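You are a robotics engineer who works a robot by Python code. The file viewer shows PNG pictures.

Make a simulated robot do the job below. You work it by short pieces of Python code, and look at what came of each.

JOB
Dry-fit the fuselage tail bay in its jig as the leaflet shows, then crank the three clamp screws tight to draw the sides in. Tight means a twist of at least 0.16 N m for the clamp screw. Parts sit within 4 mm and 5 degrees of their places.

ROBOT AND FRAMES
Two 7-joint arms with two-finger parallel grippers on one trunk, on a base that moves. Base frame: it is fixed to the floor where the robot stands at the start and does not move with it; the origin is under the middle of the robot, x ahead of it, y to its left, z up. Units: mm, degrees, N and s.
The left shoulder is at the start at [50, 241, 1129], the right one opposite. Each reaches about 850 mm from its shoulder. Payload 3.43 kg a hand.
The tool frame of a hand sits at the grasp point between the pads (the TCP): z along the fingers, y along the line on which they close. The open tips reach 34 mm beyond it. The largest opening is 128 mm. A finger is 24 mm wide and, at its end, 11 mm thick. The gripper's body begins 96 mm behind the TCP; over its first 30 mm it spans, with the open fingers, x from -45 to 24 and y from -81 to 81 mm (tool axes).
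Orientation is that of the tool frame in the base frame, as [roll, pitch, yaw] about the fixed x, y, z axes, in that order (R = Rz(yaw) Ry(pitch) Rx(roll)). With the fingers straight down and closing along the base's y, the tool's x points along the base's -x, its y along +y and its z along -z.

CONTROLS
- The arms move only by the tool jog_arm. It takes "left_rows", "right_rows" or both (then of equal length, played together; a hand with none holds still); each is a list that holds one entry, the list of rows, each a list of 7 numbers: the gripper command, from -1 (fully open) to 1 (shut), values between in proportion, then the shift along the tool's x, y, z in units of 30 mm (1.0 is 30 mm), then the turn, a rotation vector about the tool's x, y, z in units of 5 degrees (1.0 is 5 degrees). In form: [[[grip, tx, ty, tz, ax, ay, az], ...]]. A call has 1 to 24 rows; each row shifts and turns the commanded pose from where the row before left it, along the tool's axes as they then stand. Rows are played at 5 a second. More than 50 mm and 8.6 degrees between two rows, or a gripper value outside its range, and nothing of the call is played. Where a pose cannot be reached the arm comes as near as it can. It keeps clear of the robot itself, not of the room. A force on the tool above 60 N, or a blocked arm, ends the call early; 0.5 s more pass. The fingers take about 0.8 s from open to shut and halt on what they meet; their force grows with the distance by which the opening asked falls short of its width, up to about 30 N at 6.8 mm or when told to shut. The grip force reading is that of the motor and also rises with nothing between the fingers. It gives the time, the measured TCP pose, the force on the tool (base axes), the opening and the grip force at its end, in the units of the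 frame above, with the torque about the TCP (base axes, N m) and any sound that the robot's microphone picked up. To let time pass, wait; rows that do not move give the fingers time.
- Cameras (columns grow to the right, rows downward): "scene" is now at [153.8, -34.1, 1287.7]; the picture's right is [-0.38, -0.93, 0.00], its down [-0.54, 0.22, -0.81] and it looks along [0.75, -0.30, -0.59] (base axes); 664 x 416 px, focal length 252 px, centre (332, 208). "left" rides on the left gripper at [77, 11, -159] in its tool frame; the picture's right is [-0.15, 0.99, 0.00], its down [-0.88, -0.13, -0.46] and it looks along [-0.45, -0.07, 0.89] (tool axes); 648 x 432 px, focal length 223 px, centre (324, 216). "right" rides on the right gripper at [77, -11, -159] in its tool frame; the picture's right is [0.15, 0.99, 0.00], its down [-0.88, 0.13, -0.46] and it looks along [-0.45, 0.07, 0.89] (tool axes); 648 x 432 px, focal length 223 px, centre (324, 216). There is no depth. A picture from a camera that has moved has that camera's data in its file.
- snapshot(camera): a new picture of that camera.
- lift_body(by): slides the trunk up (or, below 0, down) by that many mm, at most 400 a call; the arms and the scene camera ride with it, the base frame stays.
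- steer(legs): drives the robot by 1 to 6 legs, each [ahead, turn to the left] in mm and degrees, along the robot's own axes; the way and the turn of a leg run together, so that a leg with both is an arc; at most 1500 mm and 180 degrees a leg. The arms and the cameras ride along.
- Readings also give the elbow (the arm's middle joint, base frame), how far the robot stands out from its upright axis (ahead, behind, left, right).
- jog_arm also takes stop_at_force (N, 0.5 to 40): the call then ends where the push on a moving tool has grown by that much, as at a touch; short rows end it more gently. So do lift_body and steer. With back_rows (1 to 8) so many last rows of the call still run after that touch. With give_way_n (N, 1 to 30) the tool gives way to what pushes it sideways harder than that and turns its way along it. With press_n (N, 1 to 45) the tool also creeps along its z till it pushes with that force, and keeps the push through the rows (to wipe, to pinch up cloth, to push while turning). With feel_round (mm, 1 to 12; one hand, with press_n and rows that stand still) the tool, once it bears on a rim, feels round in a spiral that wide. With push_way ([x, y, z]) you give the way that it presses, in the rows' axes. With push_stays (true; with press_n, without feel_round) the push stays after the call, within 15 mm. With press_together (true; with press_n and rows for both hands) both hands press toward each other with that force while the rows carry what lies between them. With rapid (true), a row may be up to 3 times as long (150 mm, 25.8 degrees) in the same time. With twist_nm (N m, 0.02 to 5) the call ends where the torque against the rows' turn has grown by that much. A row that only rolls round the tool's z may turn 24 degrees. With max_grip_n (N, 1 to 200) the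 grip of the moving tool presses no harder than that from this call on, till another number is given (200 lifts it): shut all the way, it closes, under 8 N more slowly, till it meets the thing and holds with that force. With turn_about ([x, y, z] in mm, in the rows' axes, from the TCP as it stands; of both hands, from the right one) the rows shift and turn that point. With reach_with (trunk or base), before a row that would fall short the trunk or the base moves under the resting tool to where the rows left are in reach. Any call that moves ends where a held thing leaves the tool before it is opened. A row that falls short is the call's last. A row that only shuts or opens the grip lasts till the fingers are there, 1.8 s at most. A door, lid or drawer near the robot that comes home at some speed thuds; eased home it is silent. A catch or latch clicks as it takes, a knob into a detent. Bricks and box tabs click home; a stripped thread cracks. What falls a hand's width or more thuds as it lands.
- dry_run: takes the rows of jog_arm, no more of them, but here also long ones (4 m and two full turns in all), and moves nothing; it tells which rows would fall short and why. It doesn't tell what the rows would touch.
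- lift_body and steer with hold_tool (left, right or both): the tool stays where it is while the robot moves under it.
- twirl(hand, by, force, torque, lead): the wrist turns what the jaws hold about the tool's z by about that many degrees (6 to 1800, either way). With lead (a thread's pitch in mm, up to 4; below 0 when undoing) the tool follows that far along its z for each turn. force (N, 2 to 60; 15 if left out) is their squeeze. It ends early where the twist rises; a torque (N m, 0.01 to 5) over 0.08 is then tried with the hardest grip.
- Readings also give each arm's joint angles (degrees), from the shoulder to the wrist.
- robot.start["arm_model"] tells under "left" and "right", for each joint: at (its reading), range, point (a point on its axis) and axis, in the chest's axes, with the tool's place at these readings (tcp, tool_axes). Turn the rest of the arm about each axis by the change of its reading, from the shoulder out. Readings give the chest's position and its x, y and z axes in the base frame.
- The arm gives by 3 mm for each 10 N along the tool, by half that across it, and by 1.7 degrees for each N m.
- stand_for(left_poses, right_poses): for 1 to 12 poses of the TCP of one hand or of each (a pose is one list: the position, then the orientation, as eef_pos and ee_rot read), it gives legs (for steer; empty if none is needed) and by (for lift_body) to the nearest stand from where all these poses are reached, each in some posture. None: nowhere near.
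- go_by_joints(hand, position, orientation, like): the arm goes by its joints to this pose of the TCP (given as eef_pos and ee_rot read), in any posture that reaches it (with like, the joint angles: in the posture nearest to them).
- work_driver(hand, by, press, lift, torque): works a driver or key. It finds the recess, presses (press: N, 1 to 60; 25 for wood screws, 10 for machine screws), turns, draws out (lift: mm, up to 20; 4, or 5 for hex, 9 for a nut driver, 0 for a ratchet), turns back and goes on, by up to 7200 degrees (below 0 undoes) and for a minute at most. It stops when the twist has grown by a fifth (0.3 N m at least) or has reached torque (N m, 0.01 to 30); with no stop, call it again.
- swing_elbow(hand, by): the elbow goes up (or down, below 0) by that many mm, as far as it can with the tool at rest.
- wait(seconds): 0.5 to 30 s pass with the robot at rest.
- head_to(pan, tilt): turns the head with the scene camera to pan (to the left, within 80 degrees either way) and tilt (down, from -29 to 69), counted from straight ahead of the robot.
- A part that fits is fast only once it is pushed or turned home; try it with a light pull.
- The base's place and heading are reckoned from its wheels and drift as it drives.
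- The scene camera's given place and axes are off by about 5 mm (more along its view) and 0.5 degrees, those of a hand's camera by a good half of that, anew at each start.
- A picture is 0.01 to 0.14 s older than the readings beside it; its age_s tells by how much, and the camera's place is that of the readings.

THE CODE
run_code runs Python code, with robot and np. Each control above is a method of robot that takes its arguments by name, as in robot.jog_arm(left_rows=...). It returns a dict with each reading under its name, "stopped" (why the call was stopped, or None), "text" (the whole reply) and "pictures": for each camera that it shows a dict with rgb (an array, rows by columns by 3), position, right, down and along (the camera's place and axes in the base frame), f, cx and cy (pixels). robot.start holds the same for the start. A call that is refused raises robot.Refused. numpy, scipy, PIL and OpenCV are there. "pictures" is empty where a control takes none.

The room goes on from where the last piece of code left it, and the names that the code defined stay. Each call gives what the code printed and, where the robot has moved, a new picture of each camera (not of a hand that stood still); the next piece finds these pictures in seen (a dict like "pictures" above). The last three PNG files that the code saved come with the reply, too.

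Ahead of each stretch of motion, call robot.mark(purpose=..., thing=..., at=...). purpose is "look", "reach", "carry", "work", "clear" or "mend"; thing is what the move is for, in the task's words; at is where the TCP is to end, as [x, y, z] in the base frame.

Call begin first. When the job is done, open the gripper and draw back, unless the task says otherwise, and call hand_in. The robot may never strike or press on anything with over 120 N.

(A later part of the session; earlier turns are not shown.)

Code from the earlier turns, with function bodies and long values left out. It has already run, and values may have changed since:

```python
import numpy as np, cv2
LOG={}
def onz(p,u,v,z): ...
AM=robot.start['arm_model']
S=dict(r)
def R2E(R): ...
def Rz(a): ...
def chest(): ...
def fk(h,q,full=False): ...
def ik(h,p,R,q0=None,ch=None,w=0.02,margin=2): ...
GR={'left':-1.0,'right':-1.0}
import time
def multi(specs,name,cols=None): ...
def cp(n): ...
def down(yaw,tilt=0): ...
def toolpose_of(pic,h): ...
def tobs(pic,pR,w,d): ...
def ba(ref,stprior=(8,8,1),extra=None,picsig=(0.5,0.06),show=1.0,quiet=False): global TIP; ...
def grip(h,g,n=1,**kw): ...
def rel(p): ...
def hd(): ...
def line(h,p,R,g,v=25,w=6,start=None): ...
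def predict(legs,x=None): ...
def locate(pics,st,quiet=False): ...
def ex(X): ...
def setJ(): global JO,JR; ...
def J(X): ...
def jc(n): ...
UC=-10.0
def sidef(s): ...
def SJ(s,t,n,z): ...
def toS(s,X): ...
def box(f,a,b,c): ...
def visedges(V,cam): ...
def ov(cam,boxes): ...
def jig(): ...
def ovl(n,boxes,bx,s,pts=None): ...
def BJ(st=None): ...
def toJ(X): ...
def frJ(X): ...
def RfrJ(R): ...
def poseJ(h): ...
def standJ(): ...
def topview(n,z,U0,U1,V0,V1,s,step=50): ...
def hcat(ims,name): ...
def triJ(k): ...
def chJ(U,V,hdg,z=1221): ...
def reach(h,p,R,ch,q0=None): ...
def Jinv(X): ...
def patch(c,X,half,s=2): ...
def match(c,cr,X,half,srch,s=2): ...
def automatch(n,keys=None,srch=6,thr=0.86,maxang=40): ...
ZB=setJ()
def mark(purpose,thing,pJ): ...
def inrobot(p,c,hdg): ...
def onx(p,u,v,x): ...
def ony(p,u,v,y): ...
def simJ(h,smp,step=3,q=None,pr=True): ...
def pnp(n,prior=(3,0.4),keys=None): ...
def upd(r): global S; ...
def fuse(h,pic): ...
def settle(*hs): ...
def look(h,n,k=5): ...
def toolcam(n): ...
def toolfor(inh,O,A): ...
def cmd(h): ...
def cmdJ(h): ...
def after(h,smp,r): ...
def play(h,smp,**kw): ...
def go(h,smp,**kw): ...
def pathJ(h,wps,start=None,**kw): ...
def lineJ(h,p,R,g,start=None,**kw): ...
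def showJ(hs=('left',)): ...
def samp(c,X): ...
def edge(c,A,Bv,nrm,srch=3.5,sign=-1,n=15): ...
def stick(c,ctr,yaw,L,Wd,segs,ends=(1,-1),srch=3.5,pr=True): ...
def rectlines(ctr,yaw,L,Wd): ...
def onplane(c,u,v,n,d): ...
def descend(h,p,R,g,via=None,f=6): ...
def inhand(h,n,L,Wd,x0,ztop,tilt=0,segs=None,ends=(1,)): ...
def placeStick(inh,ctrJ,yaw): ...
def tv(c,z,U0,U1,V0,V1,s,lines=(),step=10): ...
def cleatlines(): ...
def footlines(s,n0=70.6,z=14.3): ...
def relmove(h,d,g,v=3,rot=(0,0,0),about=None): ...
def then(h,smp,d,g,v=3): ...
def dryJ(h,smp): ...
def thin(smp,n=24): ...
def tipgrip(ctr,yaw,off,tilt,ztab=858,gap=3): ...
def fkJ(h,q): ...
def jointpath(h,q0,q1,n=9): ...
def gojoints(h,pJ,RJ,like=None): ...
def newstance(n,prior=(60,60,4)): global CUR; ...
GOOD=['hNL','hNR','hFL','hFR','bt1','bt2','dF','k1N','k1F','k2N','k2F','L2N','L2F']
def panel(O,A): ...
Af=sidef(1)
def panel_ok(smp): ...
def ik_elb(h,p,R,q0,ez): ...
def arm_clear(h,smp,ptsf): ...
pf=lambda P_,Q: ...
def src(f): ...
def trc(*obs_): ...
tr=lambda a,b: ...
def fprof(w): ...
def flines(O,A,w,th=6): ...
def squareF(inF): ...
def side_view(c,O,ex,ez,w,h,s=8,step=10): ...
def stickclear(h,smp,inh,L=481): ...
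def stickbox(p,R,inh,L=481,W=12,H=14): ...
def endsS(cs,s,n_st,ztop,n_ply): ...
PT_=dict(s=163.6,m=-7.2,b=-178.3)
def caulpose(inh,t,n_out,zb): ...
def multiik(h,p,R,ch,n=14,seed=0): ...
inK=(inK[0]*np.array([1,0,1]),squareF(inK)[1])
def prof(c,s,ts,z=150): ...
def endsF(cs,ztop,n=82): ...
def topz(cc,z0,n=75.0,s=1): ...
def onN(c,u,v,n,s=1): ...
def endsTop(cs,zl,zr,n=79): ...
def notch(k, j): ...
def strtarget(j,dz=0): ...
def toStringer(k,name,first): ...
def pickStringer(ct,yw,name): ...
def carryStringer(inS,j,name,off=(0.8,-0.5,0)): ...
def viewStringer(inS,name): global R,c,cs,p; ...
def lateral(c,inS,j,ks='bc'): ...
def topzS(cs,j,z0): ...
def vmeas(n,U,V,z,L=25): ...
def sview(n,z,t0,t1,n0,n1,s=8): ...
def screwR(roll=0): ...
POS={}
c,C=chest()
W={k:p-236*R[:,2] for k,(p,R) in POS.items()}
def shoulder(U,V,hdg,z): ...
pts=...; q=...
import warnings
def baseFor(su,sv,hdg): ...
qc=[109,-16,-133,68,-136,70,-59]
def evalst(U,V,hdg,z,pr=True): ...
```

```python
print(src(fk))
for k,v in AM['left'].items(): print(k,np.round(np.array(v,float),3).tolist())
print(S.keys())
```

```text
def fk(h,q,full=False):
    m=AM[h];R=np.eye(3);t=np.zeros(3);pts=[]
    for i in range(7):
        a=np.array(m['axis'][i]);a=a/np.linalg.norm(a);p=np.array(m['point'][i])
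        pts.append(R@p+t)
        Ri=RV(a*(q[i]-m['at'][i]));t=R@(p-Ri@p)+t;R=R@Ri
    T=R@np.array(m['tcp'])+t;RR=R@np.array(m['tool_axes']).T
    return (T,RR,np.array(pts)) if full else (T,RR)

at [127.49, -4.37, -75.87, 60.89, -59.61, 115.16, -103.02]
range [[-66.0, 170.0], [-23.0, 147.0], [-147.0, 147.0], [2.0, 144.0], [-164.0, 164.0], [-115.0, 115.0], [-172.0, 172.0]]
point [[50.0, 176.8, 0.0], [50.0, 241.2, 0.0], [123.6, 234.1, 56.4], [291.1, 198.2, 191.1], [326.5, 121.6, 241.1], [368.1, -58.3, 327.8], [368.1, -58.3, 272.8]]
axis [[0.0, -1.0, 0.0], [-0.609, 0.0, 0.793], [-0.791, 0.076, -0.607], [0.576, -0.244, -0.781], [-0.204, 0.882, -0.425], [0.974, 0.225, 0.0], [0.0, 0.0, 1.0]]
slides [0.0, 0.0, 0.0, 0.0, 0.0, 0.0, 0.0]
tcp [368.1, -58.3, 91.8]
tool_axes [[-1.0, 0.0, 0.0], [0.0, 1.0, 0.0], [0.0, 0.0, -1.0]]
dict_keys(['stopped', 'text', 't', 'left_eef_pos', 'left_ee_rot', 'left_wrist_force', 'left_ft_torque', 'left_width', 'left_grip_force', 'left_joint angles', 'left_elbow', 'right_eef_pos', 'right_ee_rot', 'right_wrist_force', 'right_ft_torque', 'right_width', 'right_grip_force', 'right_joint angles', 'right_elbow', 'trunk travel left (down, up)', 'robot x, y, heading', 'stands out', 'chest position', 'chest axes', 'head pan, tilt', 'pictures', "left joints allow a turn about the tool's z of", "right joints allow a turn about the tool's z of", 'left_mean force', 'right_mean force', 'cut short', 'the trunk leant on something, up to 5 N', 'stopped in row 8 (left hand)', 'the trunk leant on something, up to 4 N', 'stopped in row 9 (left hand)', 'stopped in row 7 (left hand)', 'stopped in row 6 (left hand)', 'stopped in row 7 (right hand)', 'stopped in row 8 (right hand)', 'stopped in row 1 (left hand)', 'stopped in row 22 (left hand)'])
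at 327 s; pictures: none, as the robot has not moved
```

```python
def _u(v): v=np.array(v,float);return v/np.linalg.norm(v)
def rodr(a,deg):
    t=np.radians(deg);K=np.array([[0,-a[2],a[1]],[a[2],0,-a[0]],[-a[1],a[0],0]]);return np.eye(3)+np.sin(t)*K+(1-np.cos(t))*K@K
def pk1(a,p,q):
    p=p-a*(a@p);q=q-a*(a@q);return np.degrees(np.arctan2(a@np.cross(p,q),p@q))
def dec3(a1,a2,a3,R):
    q=R@a3;p=a3;c=a1@a2
    al=(c*(a2@p)-a1@q)/(c*c-1);be=(c*(a1@q)-a2@p)/(c*c-1);x=np.cross(a1,a2)
    g2=(1-al*al-be*be-2*al*be*c)/(x@x)
    if g2<0: return []
    out=[]
    for s in(1,-1):
        z=al*a1+be*a2+s*np.sqrt(g2)*x
        t2=pk1(a2,p,z);t1=pk1(a1,z,q);M=(rodr(a1,t1)@rodr(a2,t2)).T@R;e=_u(np.cross(a3,a2));out.append((t1,t2,pk1(a3,e,M@e)))
    return out
def swivel(h,p,R,ch,psis=range(0,360,5),marg=2):
    m=AM[h];A=[_u(a) for a in m['axis']];P=np.array(m['point'],float);at=np.array(m['at'],float);rg=np.array(m['range'])
    c,C=ch;pl=C.T@(p-c);Rl=C.T@R;Sh=P[1];W0=P[5];w=pl-236*Rl[:,2];d=np.linalg.norm(w-Sh)
    qs=np.linspace(12,144,67);ds=[np.linalg.norm(rodr(A[3],x-at[3])@(W0-P[3])+P[3]-Sh) for x in qs]
    if not(ds[-1]<d<ds[0]): return []
    q4=np.interp(-d,-np.array(ds),qs);R4=rodr(A[3],q4-at[3]);w0=_u(R4@(W0-P[3])+P[3]-Sh);w1=_u(w-Sh)
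    up=np.array([0,0,1.]);e0=_u((P[3]-Sh)-w0*(w0@(P[3]-Sh)));u1=_u(up-w1*(w1@up))
    F0=np.array([w0,e0,np.cross(w0,e0)]).T;out=[]
    wr=lambda x,i:(x-rg[i].mean()+180)%360-180+rg[i].mean()
    for ps in psis:
        e1=rodr(w1,ps)@u1;Rs=np.array([w1,e1,np.cross(w1,e1)]).T@F0.T
        Rw=(Rs@R4).T@Rl@np.array(m['tool_axes'])
        for a in dec3(A[0],A[1],A[2],Rs):
            qa=[wr(a[i]+at[i],i) for i in range(3)]
            if not all(rg[i,0]+marg<qa[i]<rg[i,1]-marg for i in range(3)): continue
            for b in dec3(A[4],A[5],A[6],Rw):
                qb=[wr(b[i]+at[4+i],4+i) for i in range(3)]
                if all(rg[4+i,0]+marg<qb[i]<rg[4+i,1]-marg for i in range(2)):
                    out.append((ps,np.array(qa+[q4]+qb),c+C@(Sh+Rs@(P[3]-Sh))))
    return out
ch=chJ(784,-66,150,1150)
for k in ['cs','s0s','cm','s0m','cb','s0b','k2','k3','p0']:
    print(k)
    for ps,q,el in swivel('left',*POS[k],ch,range(-180,180,20)):
        if q[5]>0: print('   ',ps,np.round(q).astype(int),np.round(el))
T,RR=fk('left',q);print(ch[0]+ch[1]@T,POS[k][0])
```

```text
cs
    -180 [  45  -20  -19   65  114   71 -121] [487. -44. 959.]
    -160 [  50  -11  -35   65  130   80 -115] [444. -70. 968.]
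    -140 [  57   -3  -51   65  146   87 -107] [405. -90. 993.]
    -60 [  97    0 -121   65 -146   88  -66] [ 360.  -82. 1176.]
    -40 [ 105   -6 -137   65 -130   80  -58] [ 384.  -58. 1215.]
s0s
    -160 [  34  -13  -51   71  109   89 -102] [509. -89. 909.]
    -140 [ 44  -7 -66  71 126  99 -96] [460. -94. 934.]
    -120 [ 55  -4 -81  71 144 108 -88] [421. -89. 974.]
    -60 [  87  -12 -127   71 -154  111  -52] [ 402.  -31. 1123.]
    -40 [  96  -20 -141   71 -135  104  -42] [ 431.   -4. 1163.]
cm
    -180 [  24   -6  -14  107  128   72 -143] [ 516. -145.  877.]
    -160 [  29    9  -26  107  137   84 -131] [ 457. -199.  890.]
    -140 [  38   22  -41  107  149   93 -118] [ 401. -242.  930.]
    -120 [  52   32  -60  107  162  100 -103] [ 355. -268.  990.]
    -60 [ 106   29 -128  107 -153   96  -55] [ 317. -231. 1216.]
    -40 [ 118   17 -145  107 -141   88  -41] [ 344. -184. 1277.]
s0m
    -180 [   2   -2  -35  112   99   72 -117] [ 605. -217.  841.]
    -160 [  13   11  -47  112  109   88 -113] [ 526. -245.  854.]
    -140 [  27   20  -63  112  121  104 -106] [ 451. -256.  889.]
    160 [  -6  -16  -25  112   89   55 -118] [ 676. -175.  854.]
cb
    -180 [   8    1    8  131  151   67 -161] [ 560. -226.  846.]
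    -160 [   7   19   -1  131  153   75 -144] [ 521. -309.  862.]
    -140 [   9   37  -11  131  158   83 -127] [ 477. -378.  906.]
    160 [  12  -16   17  131  152   58 -179] [ 589. -138.  862.]
s0b
    -180 [ -26    6  -13  138  107   52 -117] [ 707. -335.  864.]
    -160 [ -20   24  -22  138  110   70 -110] [ 632. -394.  875.]
    -140 [ -10   40  -36  138  116   88 -102] [ 548. -428.  906.]
    -120 [  9  53 -58 138 123 104 -93] [ 464. -433.  953.]
    160 [ -29  -12   -5  138  106   34 -125] [ 764. -258.  875.]
k2
    -160 [  33   43   21   77 -158  109    8] [ 394. -369.  973.]
    -140 [  28   55    8   77 -140  102   19] [ 405. -420. 1003.]
    -120 [  28   67   -7   77 -123   93   27] [ 413. -458. 1049.]
    -100 [  44   78  -38   77 -108   81   33] [ 415. -479. 1106.]
    -80 [ 114   81 -123   77  -93   69   35] [ 412. -480. 1167.]
    -60 [-38 110  13  77 -77  56  34] [ 404. -460. 1224.]
    -40 [-36 122  -4  77 -57  45  27] [ 392. -423. 1270.]
    -20 [-40 134 -17  77 -31  36  13] [ 378. -373. 1300.]
    20 [126  25 139  77  36  37 -29] [ 348. -257. 1300.]
    40 [117  16 127  77  61  47 -42] [ 337. -206. 1270.]
    60 [106  10 113  77  80  58 -47] [ 330. -168. 1224.]
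    80 [ 94   7  99  77  95  71 -48] [ 328. -147. 1167.]
    100 [ 81   6  85  77 110  83 -45] [ 331. -146. 1106.]
    120 [ 69   9  71  77 126  95 -39] [ 339. -165. 1049.]
    140 [ 58  14  57  77 143 104 -30] [ 351. -202. 1003.]
    160 [ 48  22  44  77 162 110 -19] [ 365. -253.  973.]
k3
    -160 [  29   57   34   54 -147   93  -30] [ 409. -436. 1019.]
    -140 [  19   65   24   54 -129   87  -23] [ 427. -467. 1040.]
    -120 [  11   73   14   54 -112   79  -19] [ 440. -491. 1072.]
    -100 [  5  82   2  54 -94  70 -17] [ 446. -504. 1111.]
    -80 [-38  92  28  54 -76  61 -17] [ 444. -506. 1153.]
    -60 [-22 100  -6  54 -56  53 -22] [ 434. -495. 1192.]
    -40 [-29 109 -17  54 -33  46 -30] [ 418. -473. 1224.]
    -20 [-38 117 -27  54  -6  43 -43] [ 397. -444. 1245.]
    0 [133  55 143  54  21  44 -56] [ 374. -409. 1252.]
    0 [-47 125 -37  54  21  44 -56] [ 374. -409. 1252.]
    20 [123  48 132  54  46  49 -66] [ 352. -374. 1245.]
    20 [-57 132 -48  54  46  49 -66] [ 352. -374. 1245.]
    40 [113  43 122  54  68  57 -73] [ 333. -343. 1224.]
    60 [102  39 111  54  87  66 -75] [ 320. -320. 1192.]
    80 [ 92  37 100  54 104  75 -74] [ 315. -306. 1153.]
    100 [ 80  36  88  54 121  84 -71] [ 317. -305. 1111.]
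    120 [ 69  37  77  54 139  91 -65] [ 327. -315. 1072.]
    140 [ 59  40  66  54 157  96 -57] [ 343. -337. 1040.]
p0
    -100 [ 71  85 -59  92 -91 102  26] [ 428. -494. 1146.]
    -80 [-15 103  14  92 -78  88  25] [ 437. -492. 1216.]
    -60 [-11 117  -4  92 -63  74  20] [ 441. -466. 1283.]
    -40 [-15 131 -15  92 -46  62  11] [ 439. -420. 1337.]
    -20 [-22 144 -25  92 -25  54  -3] [ 432. -358. 1372.]
    20 [141  13 134  92  25  54 -39] [ 405. -220. 1372.]
    40 [129   4 122  92  46  62 -53] [ 388. -161. 1337.]
    60 [116  -2 108  92  63  74 -62] [ 373. -117. 1283.]
    80 [102  -4  93  92  78  88 -67] [ 359.  -95. 1216.]
    100 [ 88  -3  77  92  91 102 -68] [ 350.  -97. 1146.]
[ 179.7 -336.1  973.8] [ 179.7 -336.   974. ]
at 327 s; pictures: none, as the robot has not moved
```

```python
RG=np.array(AM['left']['range'])
def bestq(k,ch,fam,psis=range(-180,180,10),pose=None):
    best=(-99,None,None,None)
    for ps,q,el in swivel('left',*(pose or POS[k]),ch,psis,marg=-10):
        if not fam(q): continue
        mg=np.minimum(q-RG[:,0],RG[:,1]-q)[:6].min()
        if mg>best[0]: best=(mg,ps,q,el)
    return best
F1=lambda q:q[5]>0 and q[4]<0 and q[0]>0
F2=lambda q:q[5]<0
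t0=time.time()
res=[]
for su,sv,z in [(680,-280,1200),(720,-280,1200),(740,-280,1150),(700,-300,1150),(700,-240,1222),(700,-300,1100)]:
  for hdg in (135,150,165,180):
    b=baseFor(su,sv,hdg);ch=chJ(*b,hdg,z)
    print((su,sv,z),hdg,np.round(b),'F1',[int(bestq(k,ch,F1,range(-120,60,10))[0]) for k in ('cs','cm','cb','s0s','s0m','s0b','s1b')],'F2',[int(bestq(k,ch,F2,range(-200,-60,10))[0]) for k in ('cs','cm','cb','s0s','s0m','s0b','s1b')])
print(time.time()-t0)
```

```text
(680, -280, 1200) 135 [ 886. -145.] F1 [17, 7, 5, 10, 2, -8, -3] F2 [23, 38, 31, 22, 34, 23, 29]
(680, -280, 1200) 150 [844. -96.] F1 [10, 11, -3, 4, 2, -8, -9] F2 [12, 35, 31, 10, 29, 23, 29]
(680, -280, 1200) 165 [791. -60.] F1 [-2, 12, -3, -7, 2, -7, -9] F2 [-2, 31, 31, -1, 28, 23, 29]
(680, -280, 1200) 180 [730. -39.] F1 [-99, 12, 0, -99, -1, -6, -9] F2 [-99, 25, 31, -99, 22, 23, 29]
(720, -280, 1200) 135 [ 926. -145.] F1 [-99, 8, 9, 11, 4, -5, 2] F2 [-99, 44, 39, 21, 35, 28, 35]
(720, -280, 1200) 150 [884. -96.] F1 [-99, 11, -1, 3, 4, -7, -5] F2 [-99, 39, 39, 7, 34, 28, 36]
(720, -280, 1200) 165 [831. -60.] F1 [-99, 12, -2, -8, 4, -7, -99] F2 [-99, 35, 39, -5, 29, 28, 36]
(720, -280, 1200) 180 [770. -39.] F1 [-99, 12, 0, -99, 1, -7, -9] F2 [-99, 23, 39, -99, 23, 28, 36]
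(740, -280, 1150) 135 [ 946. -145.] F1 [-99, 9, 8, 13, 5, -4, 2] F2 [-99, 43, 40, 26, 35, 24, 32]
(740, -280, 1150) 150 [904. -96.] F1 [-99, 12, 0, 6, 5, -8, -5] F2 [-99, 40, 40, 12, 34, 24, 32]
(740, -280, 1150) 165 [851. -60.] F1 [-99, 15, 1, -5, 5, -6, -9] F2 [-99, 35, 40, -1, 29, 24, 32]
(740, -280, 1150) 180 [790. -39.] F1 [-99, 14, 4, -99, 4, -6, -6] F2 [-99, 23, 40, -99, 23, 24, 32]
(700, -300, 1150) 135 [ 906. -165.] F1 [-99, 10, 4, 12, 5, -7, -4] F2 [-99, 37, 33, 22, 32, 20, 27]
(700, -300, 1150) 150 [ 864. -116.] F1 [-99, 13, 0, 3, 5, -7, -7] F2 [-99, 33, 33, 8, 29, 20, 27]
(700, -300, 1150) 165 [811. -80.] F1 [-99, 17, 3, -8, 5, -3, -4] F2 [-99, 30, 33, -5, 24, 20, 27]
(700, -300, 1150) 180 [750. -59.] F1 [-99, 11, 6, -99, 0, -1, -4] F2 [-99, 21, 33, -99, 19, 20, 27]
(700, -240, 1222) 135 [ 906. -105.] F1 [15, 6, 10, 10, 1, -1, 0] F2 [35, 44, 34, 27, 36, 26, 33]
(700, -240, 1222) 150 [864. -56.] F1 [14, 7, -1, 7, 1, -8, -6] F2 [22, 40, 34, 19, 35, 26, 33]
(700, -240, 1222) 165 [811. -20.] F1 [4, 7, -7, -2, 1, -99, -99] F2 [7, 36, 34, 6, 34, 26, 33]
(700, -240, 1222) 180 [750.   1.] F1 [-7, 7, -7, -99, 1, -99, -99] F2 [-6, 31, 34, -4, 28, 26, 33]
(700, -300, 1100) 135 [ 906. -165.] F1 [-99, 14, 6, 14, 5, -7, -4] F2 [-99, 37, 31, 23, 32, 14, 21]
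(700, -300, 1100) 150 [ 864. -116.] F1 [-99, 14, 5, 7, 5, -4, -8] F2 [-99, 32, 31, 11, 27, 14, 21]
(700, -300, 1100) 165 [811. -80.] F1 [-99, 20, 7, -5, 9, -1, -1] F2 [-99, 29, 31, -2, 23, 14, 21]
(700, -300, 1100) 180 [750. -59.] F1 [-99, 14, 9, -99, 2, 0, -1] F2 [-99, 21, 31, -99, 17, 14, 21]
8.916075468063354
at 327 s; pictures: none, as the robot has not moved
```

```python
ch=chJ(813,-113,145,1170)
for k in ['chs','cs','chm','cm','chb','cb','s0s','s1s','s0m','s0b','s1b','k2','k3','p0','p2']:
    print(k)
    for ps,q,el in swivel('left',*POS[k],ch,range(-180,-40,20)):
        if q[5]<0: print('   ',ps,np.round(q).astype(int),np.round(el))
print(S['trunk travel left (down, up)'])
```

```text
chs
    -180 [ 61 -20 -11  54 -65 -73  56] [ 482.  -40. 1048.]
    -160 [ 64 -12 -28  54 -48 -80  61] [ 447.  -62. 1055.]
    -140 [ 70  -5 -45  54 -31 -86  68] [ 416.  -81. 1076.]
    -120 [ 77   0 -63  54 -14 -90  77] [ 394.  -95. 1108.]
    -100 [ 85   3 -81  54   4 -91  86] [ 382. -102. 1147.]
    -80 [ 94   3 -99  54  22 -89  95] [ 381. -102. 1188.]
    -60 [ 102    0 -118   54   39  -84  103] [ 393.  -94. 1227.]
cs
    -180 [ 53 -19 -13  48 -69 -68  69] [ 492.  -57. 1010.]
    -160 [ 56 -11 -31  48 -53 -75  74] [ 460.  -75. 1016.]
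    -140 [ 61  -5 -49  48 -36 -81  80] [ 432.  -89. 1034.]
    -120 [ 68  -1 -67  48 -18 -84  87] [ 409.  -97. 1062.]
    -100 [ 76   1 -85  48  -1 -86  95] [ 395.  -98. 1096.]
    -80 [  84    1 -103   48   17  -84  103] [ 391.  -92. 1132.]
    -60 [  91   -2 -122   48   34  -81  111] [ 398.  -80. 1166.]
chm
    -180 [ 39  -8  -9 101 -52 -78  30] [ 488. -126.  944.]
    -160 [ 43   7 -22 101 -40 -90  41] [ 432. -177.  958.]
    -140 [ 51  20 -37 101 -27 -98  54] [ 383. -223.  997.]
    -120 [  63   31  -56  101  -11 -104   70] [ 346. -256. 1056.]
    -100 [  80   37  -78  101    5 -104   86] [ 326. -273. 1129.]
    -80 [  99   37 -102  101   21 -101  101] [ 325. -273. 1206.]
    -60 [ 116   31 -125  101   35  -94  115] [ 344. -254. 1279.]
cm
    -180 [ 27  -6 -11  97 -55 -69  44] [ 524. -164.  904.]
    -160 [ 31   9 -24  97 -45 -81  54] [ 468. -212.  917.]
    -140 [ 40  21 -40  97 -33 -90  66] [ 414. -249.  953.]
    -120 [ 52  31 -59  97 -19 -97  79] [ 368. -272. 1009.]
    -100 [  69   36  -82   97   -4 -100   95] [ 337. -276. 1077.]
    -80 [  87   35 -106   97   12  -99  110] [ 324. -262. 1149.]
    -60 [ 102   28 -127   97   26  -94  124] [ 331. -231. 1217.]
chb
    -180 [ 26   4   7 128 -31 -82  13] [ 494. -212.  902.]
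    -160 [ 25  21  -2 128 -24 -90  29] [ 453. -293.  918.]
    -140 [ 28  39 -12 128 -15 -96  46] [ 416. -364.  964.]
    -120 [ 37  56 -28 128  -4 -99  65] [ 389. -416. 1034.]
    -100 [ 64  69 -62 128   7 -99  83] [ 373. -444. 1121.]
    -80 [ 114   69 -118  128   18  -95  101] [ 372. -443. 1213.]
    -60 [-39 124  29 128  26 -88 118] [ 384. -414. 1300.]
cb
    -180 [  9   1   8 124 -35 -64  25] [ 570. -250.  868.]
    -160 [  8  19  -1 124 -32 -74  41] [ 525. -327.  882.]
    -140 [ 11  36 -13 124 -26 -82  57] [ 477. -390.  925.]
    -120 [ 19  52 -28 124 -18 -89  74] [ 429. -431.  990.]
    -100 [ 42  65 -58 124  -9 -93  91] [ 390. -446. 1069.]
    -80 [  86   67 -109  124    1  -95  109] [ 362. -432. 1154.]
    -60 [ 116   57 -145  124   11  -93  127] [ 350. -391. 1234.]
s0s
    -160 [ 40 -15 -46  55 -71 -86  86] [525. -89. 952.]
    -140 [ 47 -10 -62  55 -54 -94  91] [487. -93. 971.]
    -120 [  56   -7  -78   55  -35 -101   97] [ 457.  -90. 1002.]
    -100 [  65   -6  -95   55  -15 -105  106] [ 438.  -79. 1039.]
    -80 [  74   -8 -112   55    5 -106  116] [ 433.  -64. 1079.]
    -60 [  82  -13 -128   55   25 -103  125] [ 441.  -44. 1116.]
s1s
    -180 [ 39 -21 -24  49 -89 -71  87] [543. -74. 958.]
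    -160 [ 43 -14 -41  49 -71 -80  89] [508. -86. 964.]
    -140 [ 50  -9 -58  49 -54 -87  93] [475. -93. 982.]
    -120 [ 57  -6 -75  49 -35 -93  99] [ 448.  -92. 1009.]
    -100 [ 65  -5 -93  49 -17 -97 106] [ 431.  -85. 1041.]
    -80 [  74   -6 -110   49    3  -98  115] [ 425.  -72. 1076.]
    -60 [  81  -10 -127   49   22  -96  123] [ 432.  -54. 1109.]
s0m
    -180 [  7  -4 -30 103 -83 -71  68] [ 607. -225.  866.]
    -160 [ 16   8 -43 103 -71 -87  72] [ 534. -251.  877.]
    -140 [  28   18  -59  103  -58 -101   79] [ 464. -261.  910.]
s0b
    -180 [-20   5 -12 130 -76 -55  67] [ 695. -350.  873.]
    -160 [-15  22 -23 130 -71 -73  72] [ 619. -402.  884.]
    -140 [ -5  37 -37 130 -64 -90  80] [ 536. -431.  915.]
    -120 [  13   49  -58  130  -55 -106   89] [ 456. -431.  963.]
s1b
    -180 [-14   1  -3 125 -69 -47  61] [ 678. -317.  865.]
    -160 [-12  18 -14 125 -65 -64  70] [ 614. -380.  876.]
    -140 [ -5  35 -26 125 -59 -80  78] [ 541. -423.  909.]
    -120 [  9  49 -45 125 -51 -95  88] [ 468. -439.  960.]
    -100 [  34   58  -76  125  -40 -107  101] [ 402. -427. 1021.]
k2
    -180 [  38   32   34   74    1 -108  178] [ 393. -326.  978.]
    -160 [  31   43   22   74   20 -106 -170] [ 402. -383.  989.]
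    -140 [  26   54   10   74   38 -100 -159] [ 409. -433. 1018.]
    -120 [  26   66   -6   74   55  -91 -150] [ 412. -471. 1062.]
    -100 [  38   77  -34   74   70  -80 -145] [ 410. -491. 1117.]
    -80 [ 101   81 -112   74   85  -68 -142] [ 405. -492. 1175.]
    -60 [ -44  108   18   74  102  -56 -143] [ 397. -473. 1230.]
k3
    -180 [ 34  49  49  56  14 -95 144] [ 398. -415. 1018.]
    -160 [ 23  56  39  56  32 -91 153] [ 418. -452. 1026.]
    -140 [ 13  63  30  56  49 -85 160] [ 434. -486. 1047.]
    -120 [  3  72  22  56  66 -77 165] [ 445. -512. 1080.]
    -100 [-10  80  16  56  83 -68 168] [ 449. -527. 1120.]
    -80 [ 112   91 -124   56  101  -59  167] [ 445. -529. 1163.]
    -60 [-14  98 -16  56 121 -50 163] [ 434. -518. 1204.]
p0
    -100 [  55   84  -44   90   87 -101 -151] [ 421. -507. 1156.]
    -80 [ -20  101   17   90  101  -86 -152] [ 427. -507. 1225.]
    -60 [ -15  115   -3   90  115  -73 -156] [ 430. -482. 1291.]
p2
    -100 [ -59   84   70   83   86 -100 -168] [ 461. -540. 1158.]
    -100 [ 121   96 -110   83   86 -100 -168] [ 461. -540. 1158.]
    -80 [  28  101  -33   83  101  -87 -168] [ 466. -538. 1223.]
    -60 [   6  113  -27   83  116  -74 -173] [ 463. -515. 1283.]
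[-395.0, 6.0]
at 327 s; pictures: none, as the robot has not moved
```

```python
p,R=cmdJ('right');g=GR['right']
pk=np.array([255,430,1135.]);Rk=down(215,10)
smp=pathJ('right',[(p+[0,0,30],R,g),(p+[10,15,62],R,g),(pk,Rk,g)],v=34,w=6)
print(len(smp),dryJ('right',smp));o=simJ('right',smp,step=2)
```

```text
16 every row is in reach
0 [ 96  21 -85  90 -65  72 -40] 0.0 tcp [  35.   43. 1090.] elb [ 219.  398. 1254.]
2 [100  27 -83  95 -62  76 -36] 0.0 tcp [  54.   76. 1128.] elb [ 241.  424. 1273.]
4 [103  38 -83 105 -62  77 -27] 0.0 tcp [  85.  130. 1135.] elb [ 284.  465. 1282.]
6 [106  49 -84 114 -63  80 -20] 0.0 tcp [ 118.  188. 1135.] elb [ 335.  500. 1283.]
8 [108  60 -84 120 -63  84 -16] 0.0 tcp [ 150.  245. 1135.] elb [ 390.  523. 1278.]
10 [111  70 -84 123 -64  90 -13] 0.0 tcp [ 183.  302. 1135.] elb [ 445.  536. 1267.]
12 [112  80 -84 124 -65  97 -12] 0.0 tcp [ 215.  360. 1135.] elb [ 495.  540. 1253.]
14 [114  88 -83 123 -69 104 -12] 0.0 tcp [ 248.  417. 1135.] elb [ 537.  536. 1236.]
15 [114  90 -83 123 -70 106 -13] 0.0 tcp [ 255.  430. 1135.] elb [ 545.  534. 1233.]
at 327 s; pictures: scene
```

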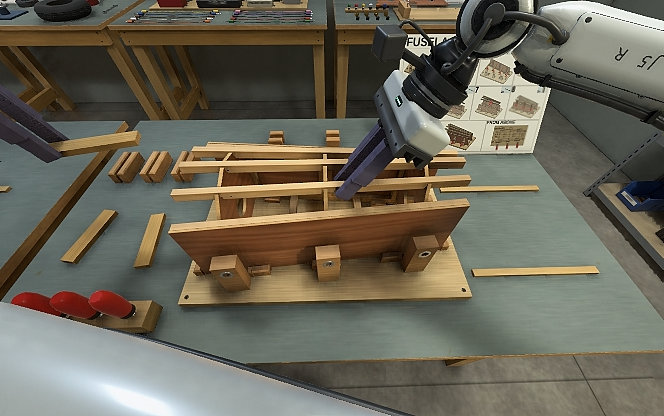

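```python
pk=np.array([235,390,1135.]);Rk=down(220,12)
mark('clear','front stringer',pk)
smp=lineJ('right',p+[0,0,26],R,g,v=14)
smp+=pathJ('right',[(p+[8,12,60],R,g),(pk,Rk,g)],v=36,w=6,start=(p+[0,0,26],R))
go('right',smp);showJ(('right',))
cs=look('scene','s97');cr=look('right','r97')
multi([(cs,(150,0,600,320),4,{})],'a.png')
```

```text
dev right [ 0.8  -2.5   1.28] [-0.08 -0.    0.1 ]
t 330.7 stopped: 
  right J [ 235.8  387.5 1136.3] [-179.9  -12.1 -139.9] F [0.5 0.8 1.3] T [-0.01, 0.01, -0.06] w 20.3 0.0 q [112, 85, -82, 126, -67, 101, -10] elb [ 520.  538. 1240.]
at 331 s; pictures: scene, right, a.png
```

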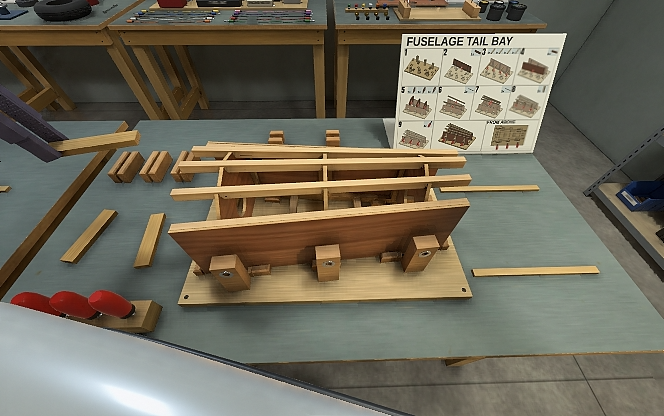

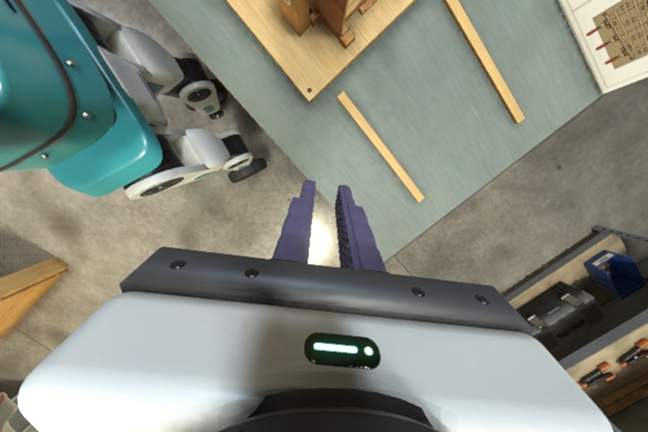

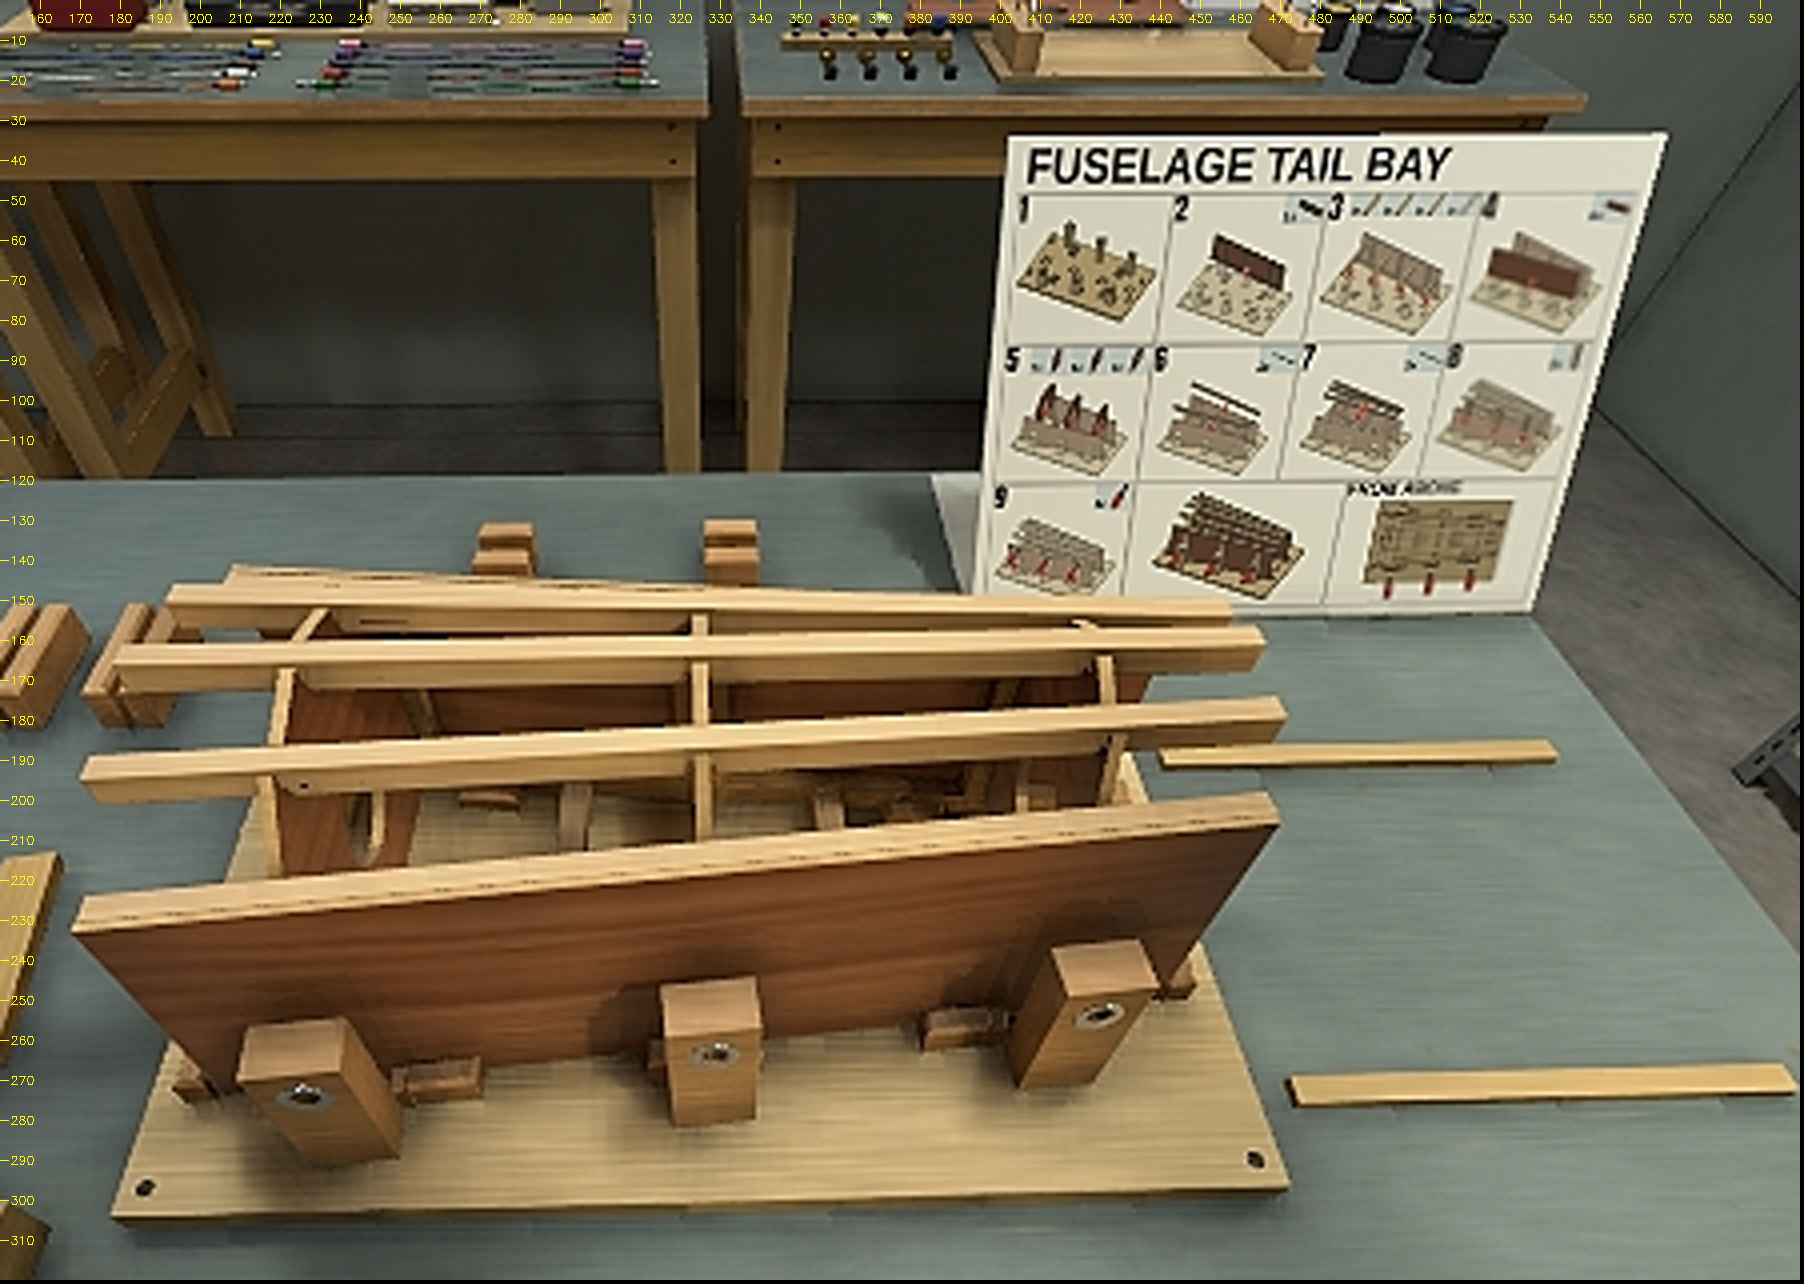

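```python
for z in (0,400,858): print(z,np.round(onz(cr,65,265,z)),np.round(onz(cr,2,275,z)),np.round(onz(cr,2,333,z)))
print('wheels',np.round(onz(cr,262,165,40)),np.round(onz(cr,130,192,100)),np.round(onz(cr,222,305-200,40)))
multi([(cr,(0,100,330,432),3,{})],'a.png')
print(list(LOG.keys())[:40])
```

```text
0 [1839. -194.    0.] [2182. -413.    0.] [2593. -192.    0.]
400 [1342.  -28.  400.] [1581. -180.  400.] [1866.  -26.  400.]
858 [774. 163. 858.] [892.  87. 858.] [1034.  163.  858.]
wheels [477. 193.  40.] [1088. -164.  100.] [ 414. -153.   40.]
['s0', 'l0', 'r0', 's1', 's2', 'l2', 'r2', 'l3', 's3', 'r3', 'r4', 's4', 'r5', 'r6', 's7', 'r7', 'l7', 'l8', 's8', 'l9', 'l10', 's10', 's12', 'l12', 'r12', 's13', 'l13', 'r13', 'l14', 'l15', 'l16', 's16', 'l17', 'l18', 'l19', 's19', 'l20', 's20', 'l21', 's21']
at 331 s; pictures: a.png
```

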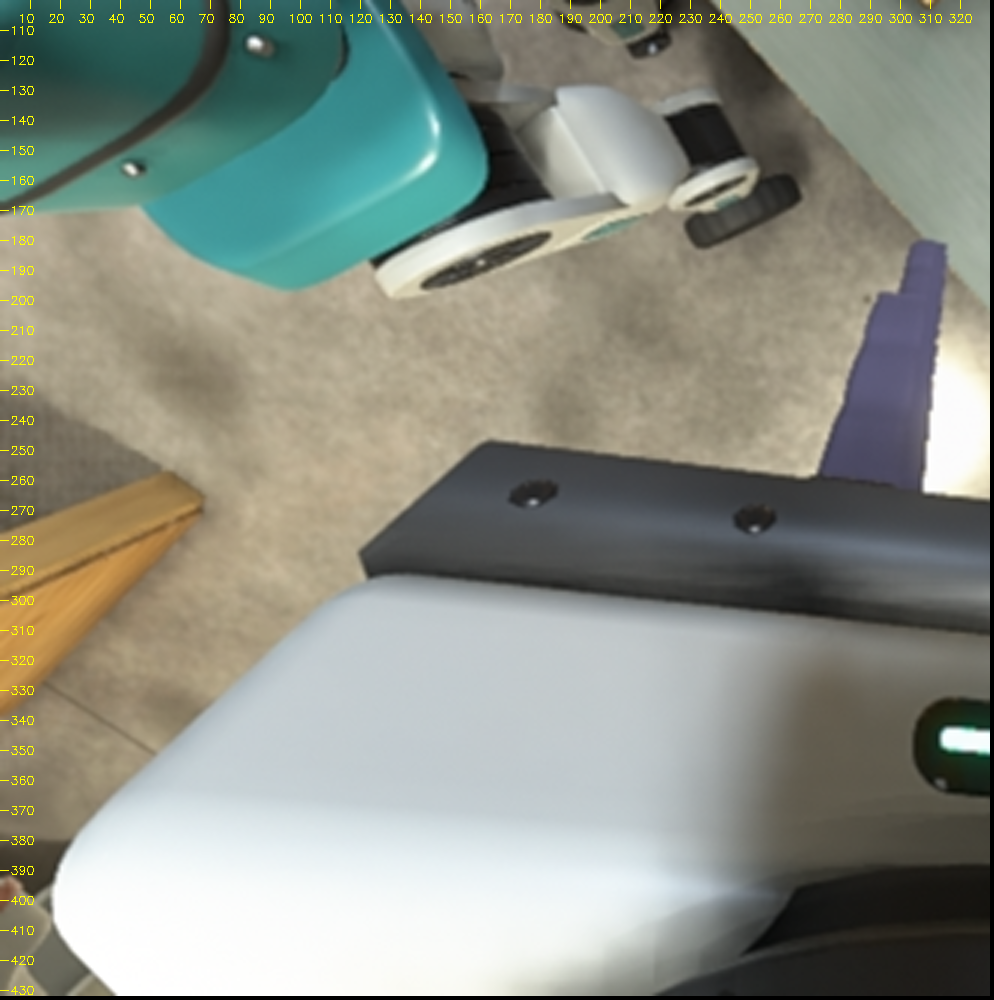

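```python
mark('carry','first caul',[200,-350,1110])
r=upd(robot.steer(legs=[[-368,0],[0,-22]]));print(r['stopped'])
r=upd(robot.head_to(pan=34,tilt=36))
newstance(7)
print(standJ());showJ(('left','right'))
cs=look('scene','s98');cl=look('left','l98')
print(GOOD)
for n in('s98','l98'):
    m=automatch(n,GOOD,srch=14);print(n,{k:np.round(v,1).tolist() for k,v in m.items()})
multi([(cs,(0,0,664,416),2.5,dict(lines=ov(cs,jig())))],'a.png')
multi([(cl,(0,0,648,432),2.5,dict(lines=ov(cl,jig())))],'b.png')
```

```text
None
(array([ 823.6, -118.9, 1222.3]), np.float64(142.02873105455294))
t 335.5 stopped: 
  left J [ 201.3 -335.1 1110. ] [-179.9  -13.2   82.6] F [ 0.5  0.2 -0.7] T [-0.01, -0.01, 0.01] w 28.6 29.0 q [125, 93, -102, 87, -80, 107, -61] elb [ 440. -517. 1224.]
  right J [ 765.   338.1 1135.6] [-179.9  -11.9 -162.5] F [ 1.  -0.2  0.5] T [0.01, 0.0, 0.03] w 20.3 0.0 q [112, 85, -82, 126, -68, 101, -9] elb [1084.  371. 1246.]
['hNL', 'hNR', 'hFL', 'hFR', 'bt1', 'bt2', 'dF', 'k1N', 'k1F', 'k2N', 'k2F', 'L2N', 'L2F']
s98 {'hFL': [5.4, -4.9], 'hFR': [2.9, -3.9], 'bt1': [6.8, -5.4], 'k2N': [2.0, -3.6]}
l98 {'hNR': [3.3, 0.9], 'hFR': [3.4, -0.4], 'k2N': [2.5, 1.0]}
at 336 s; pictures: scene, right, left, a.png, b.png
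```

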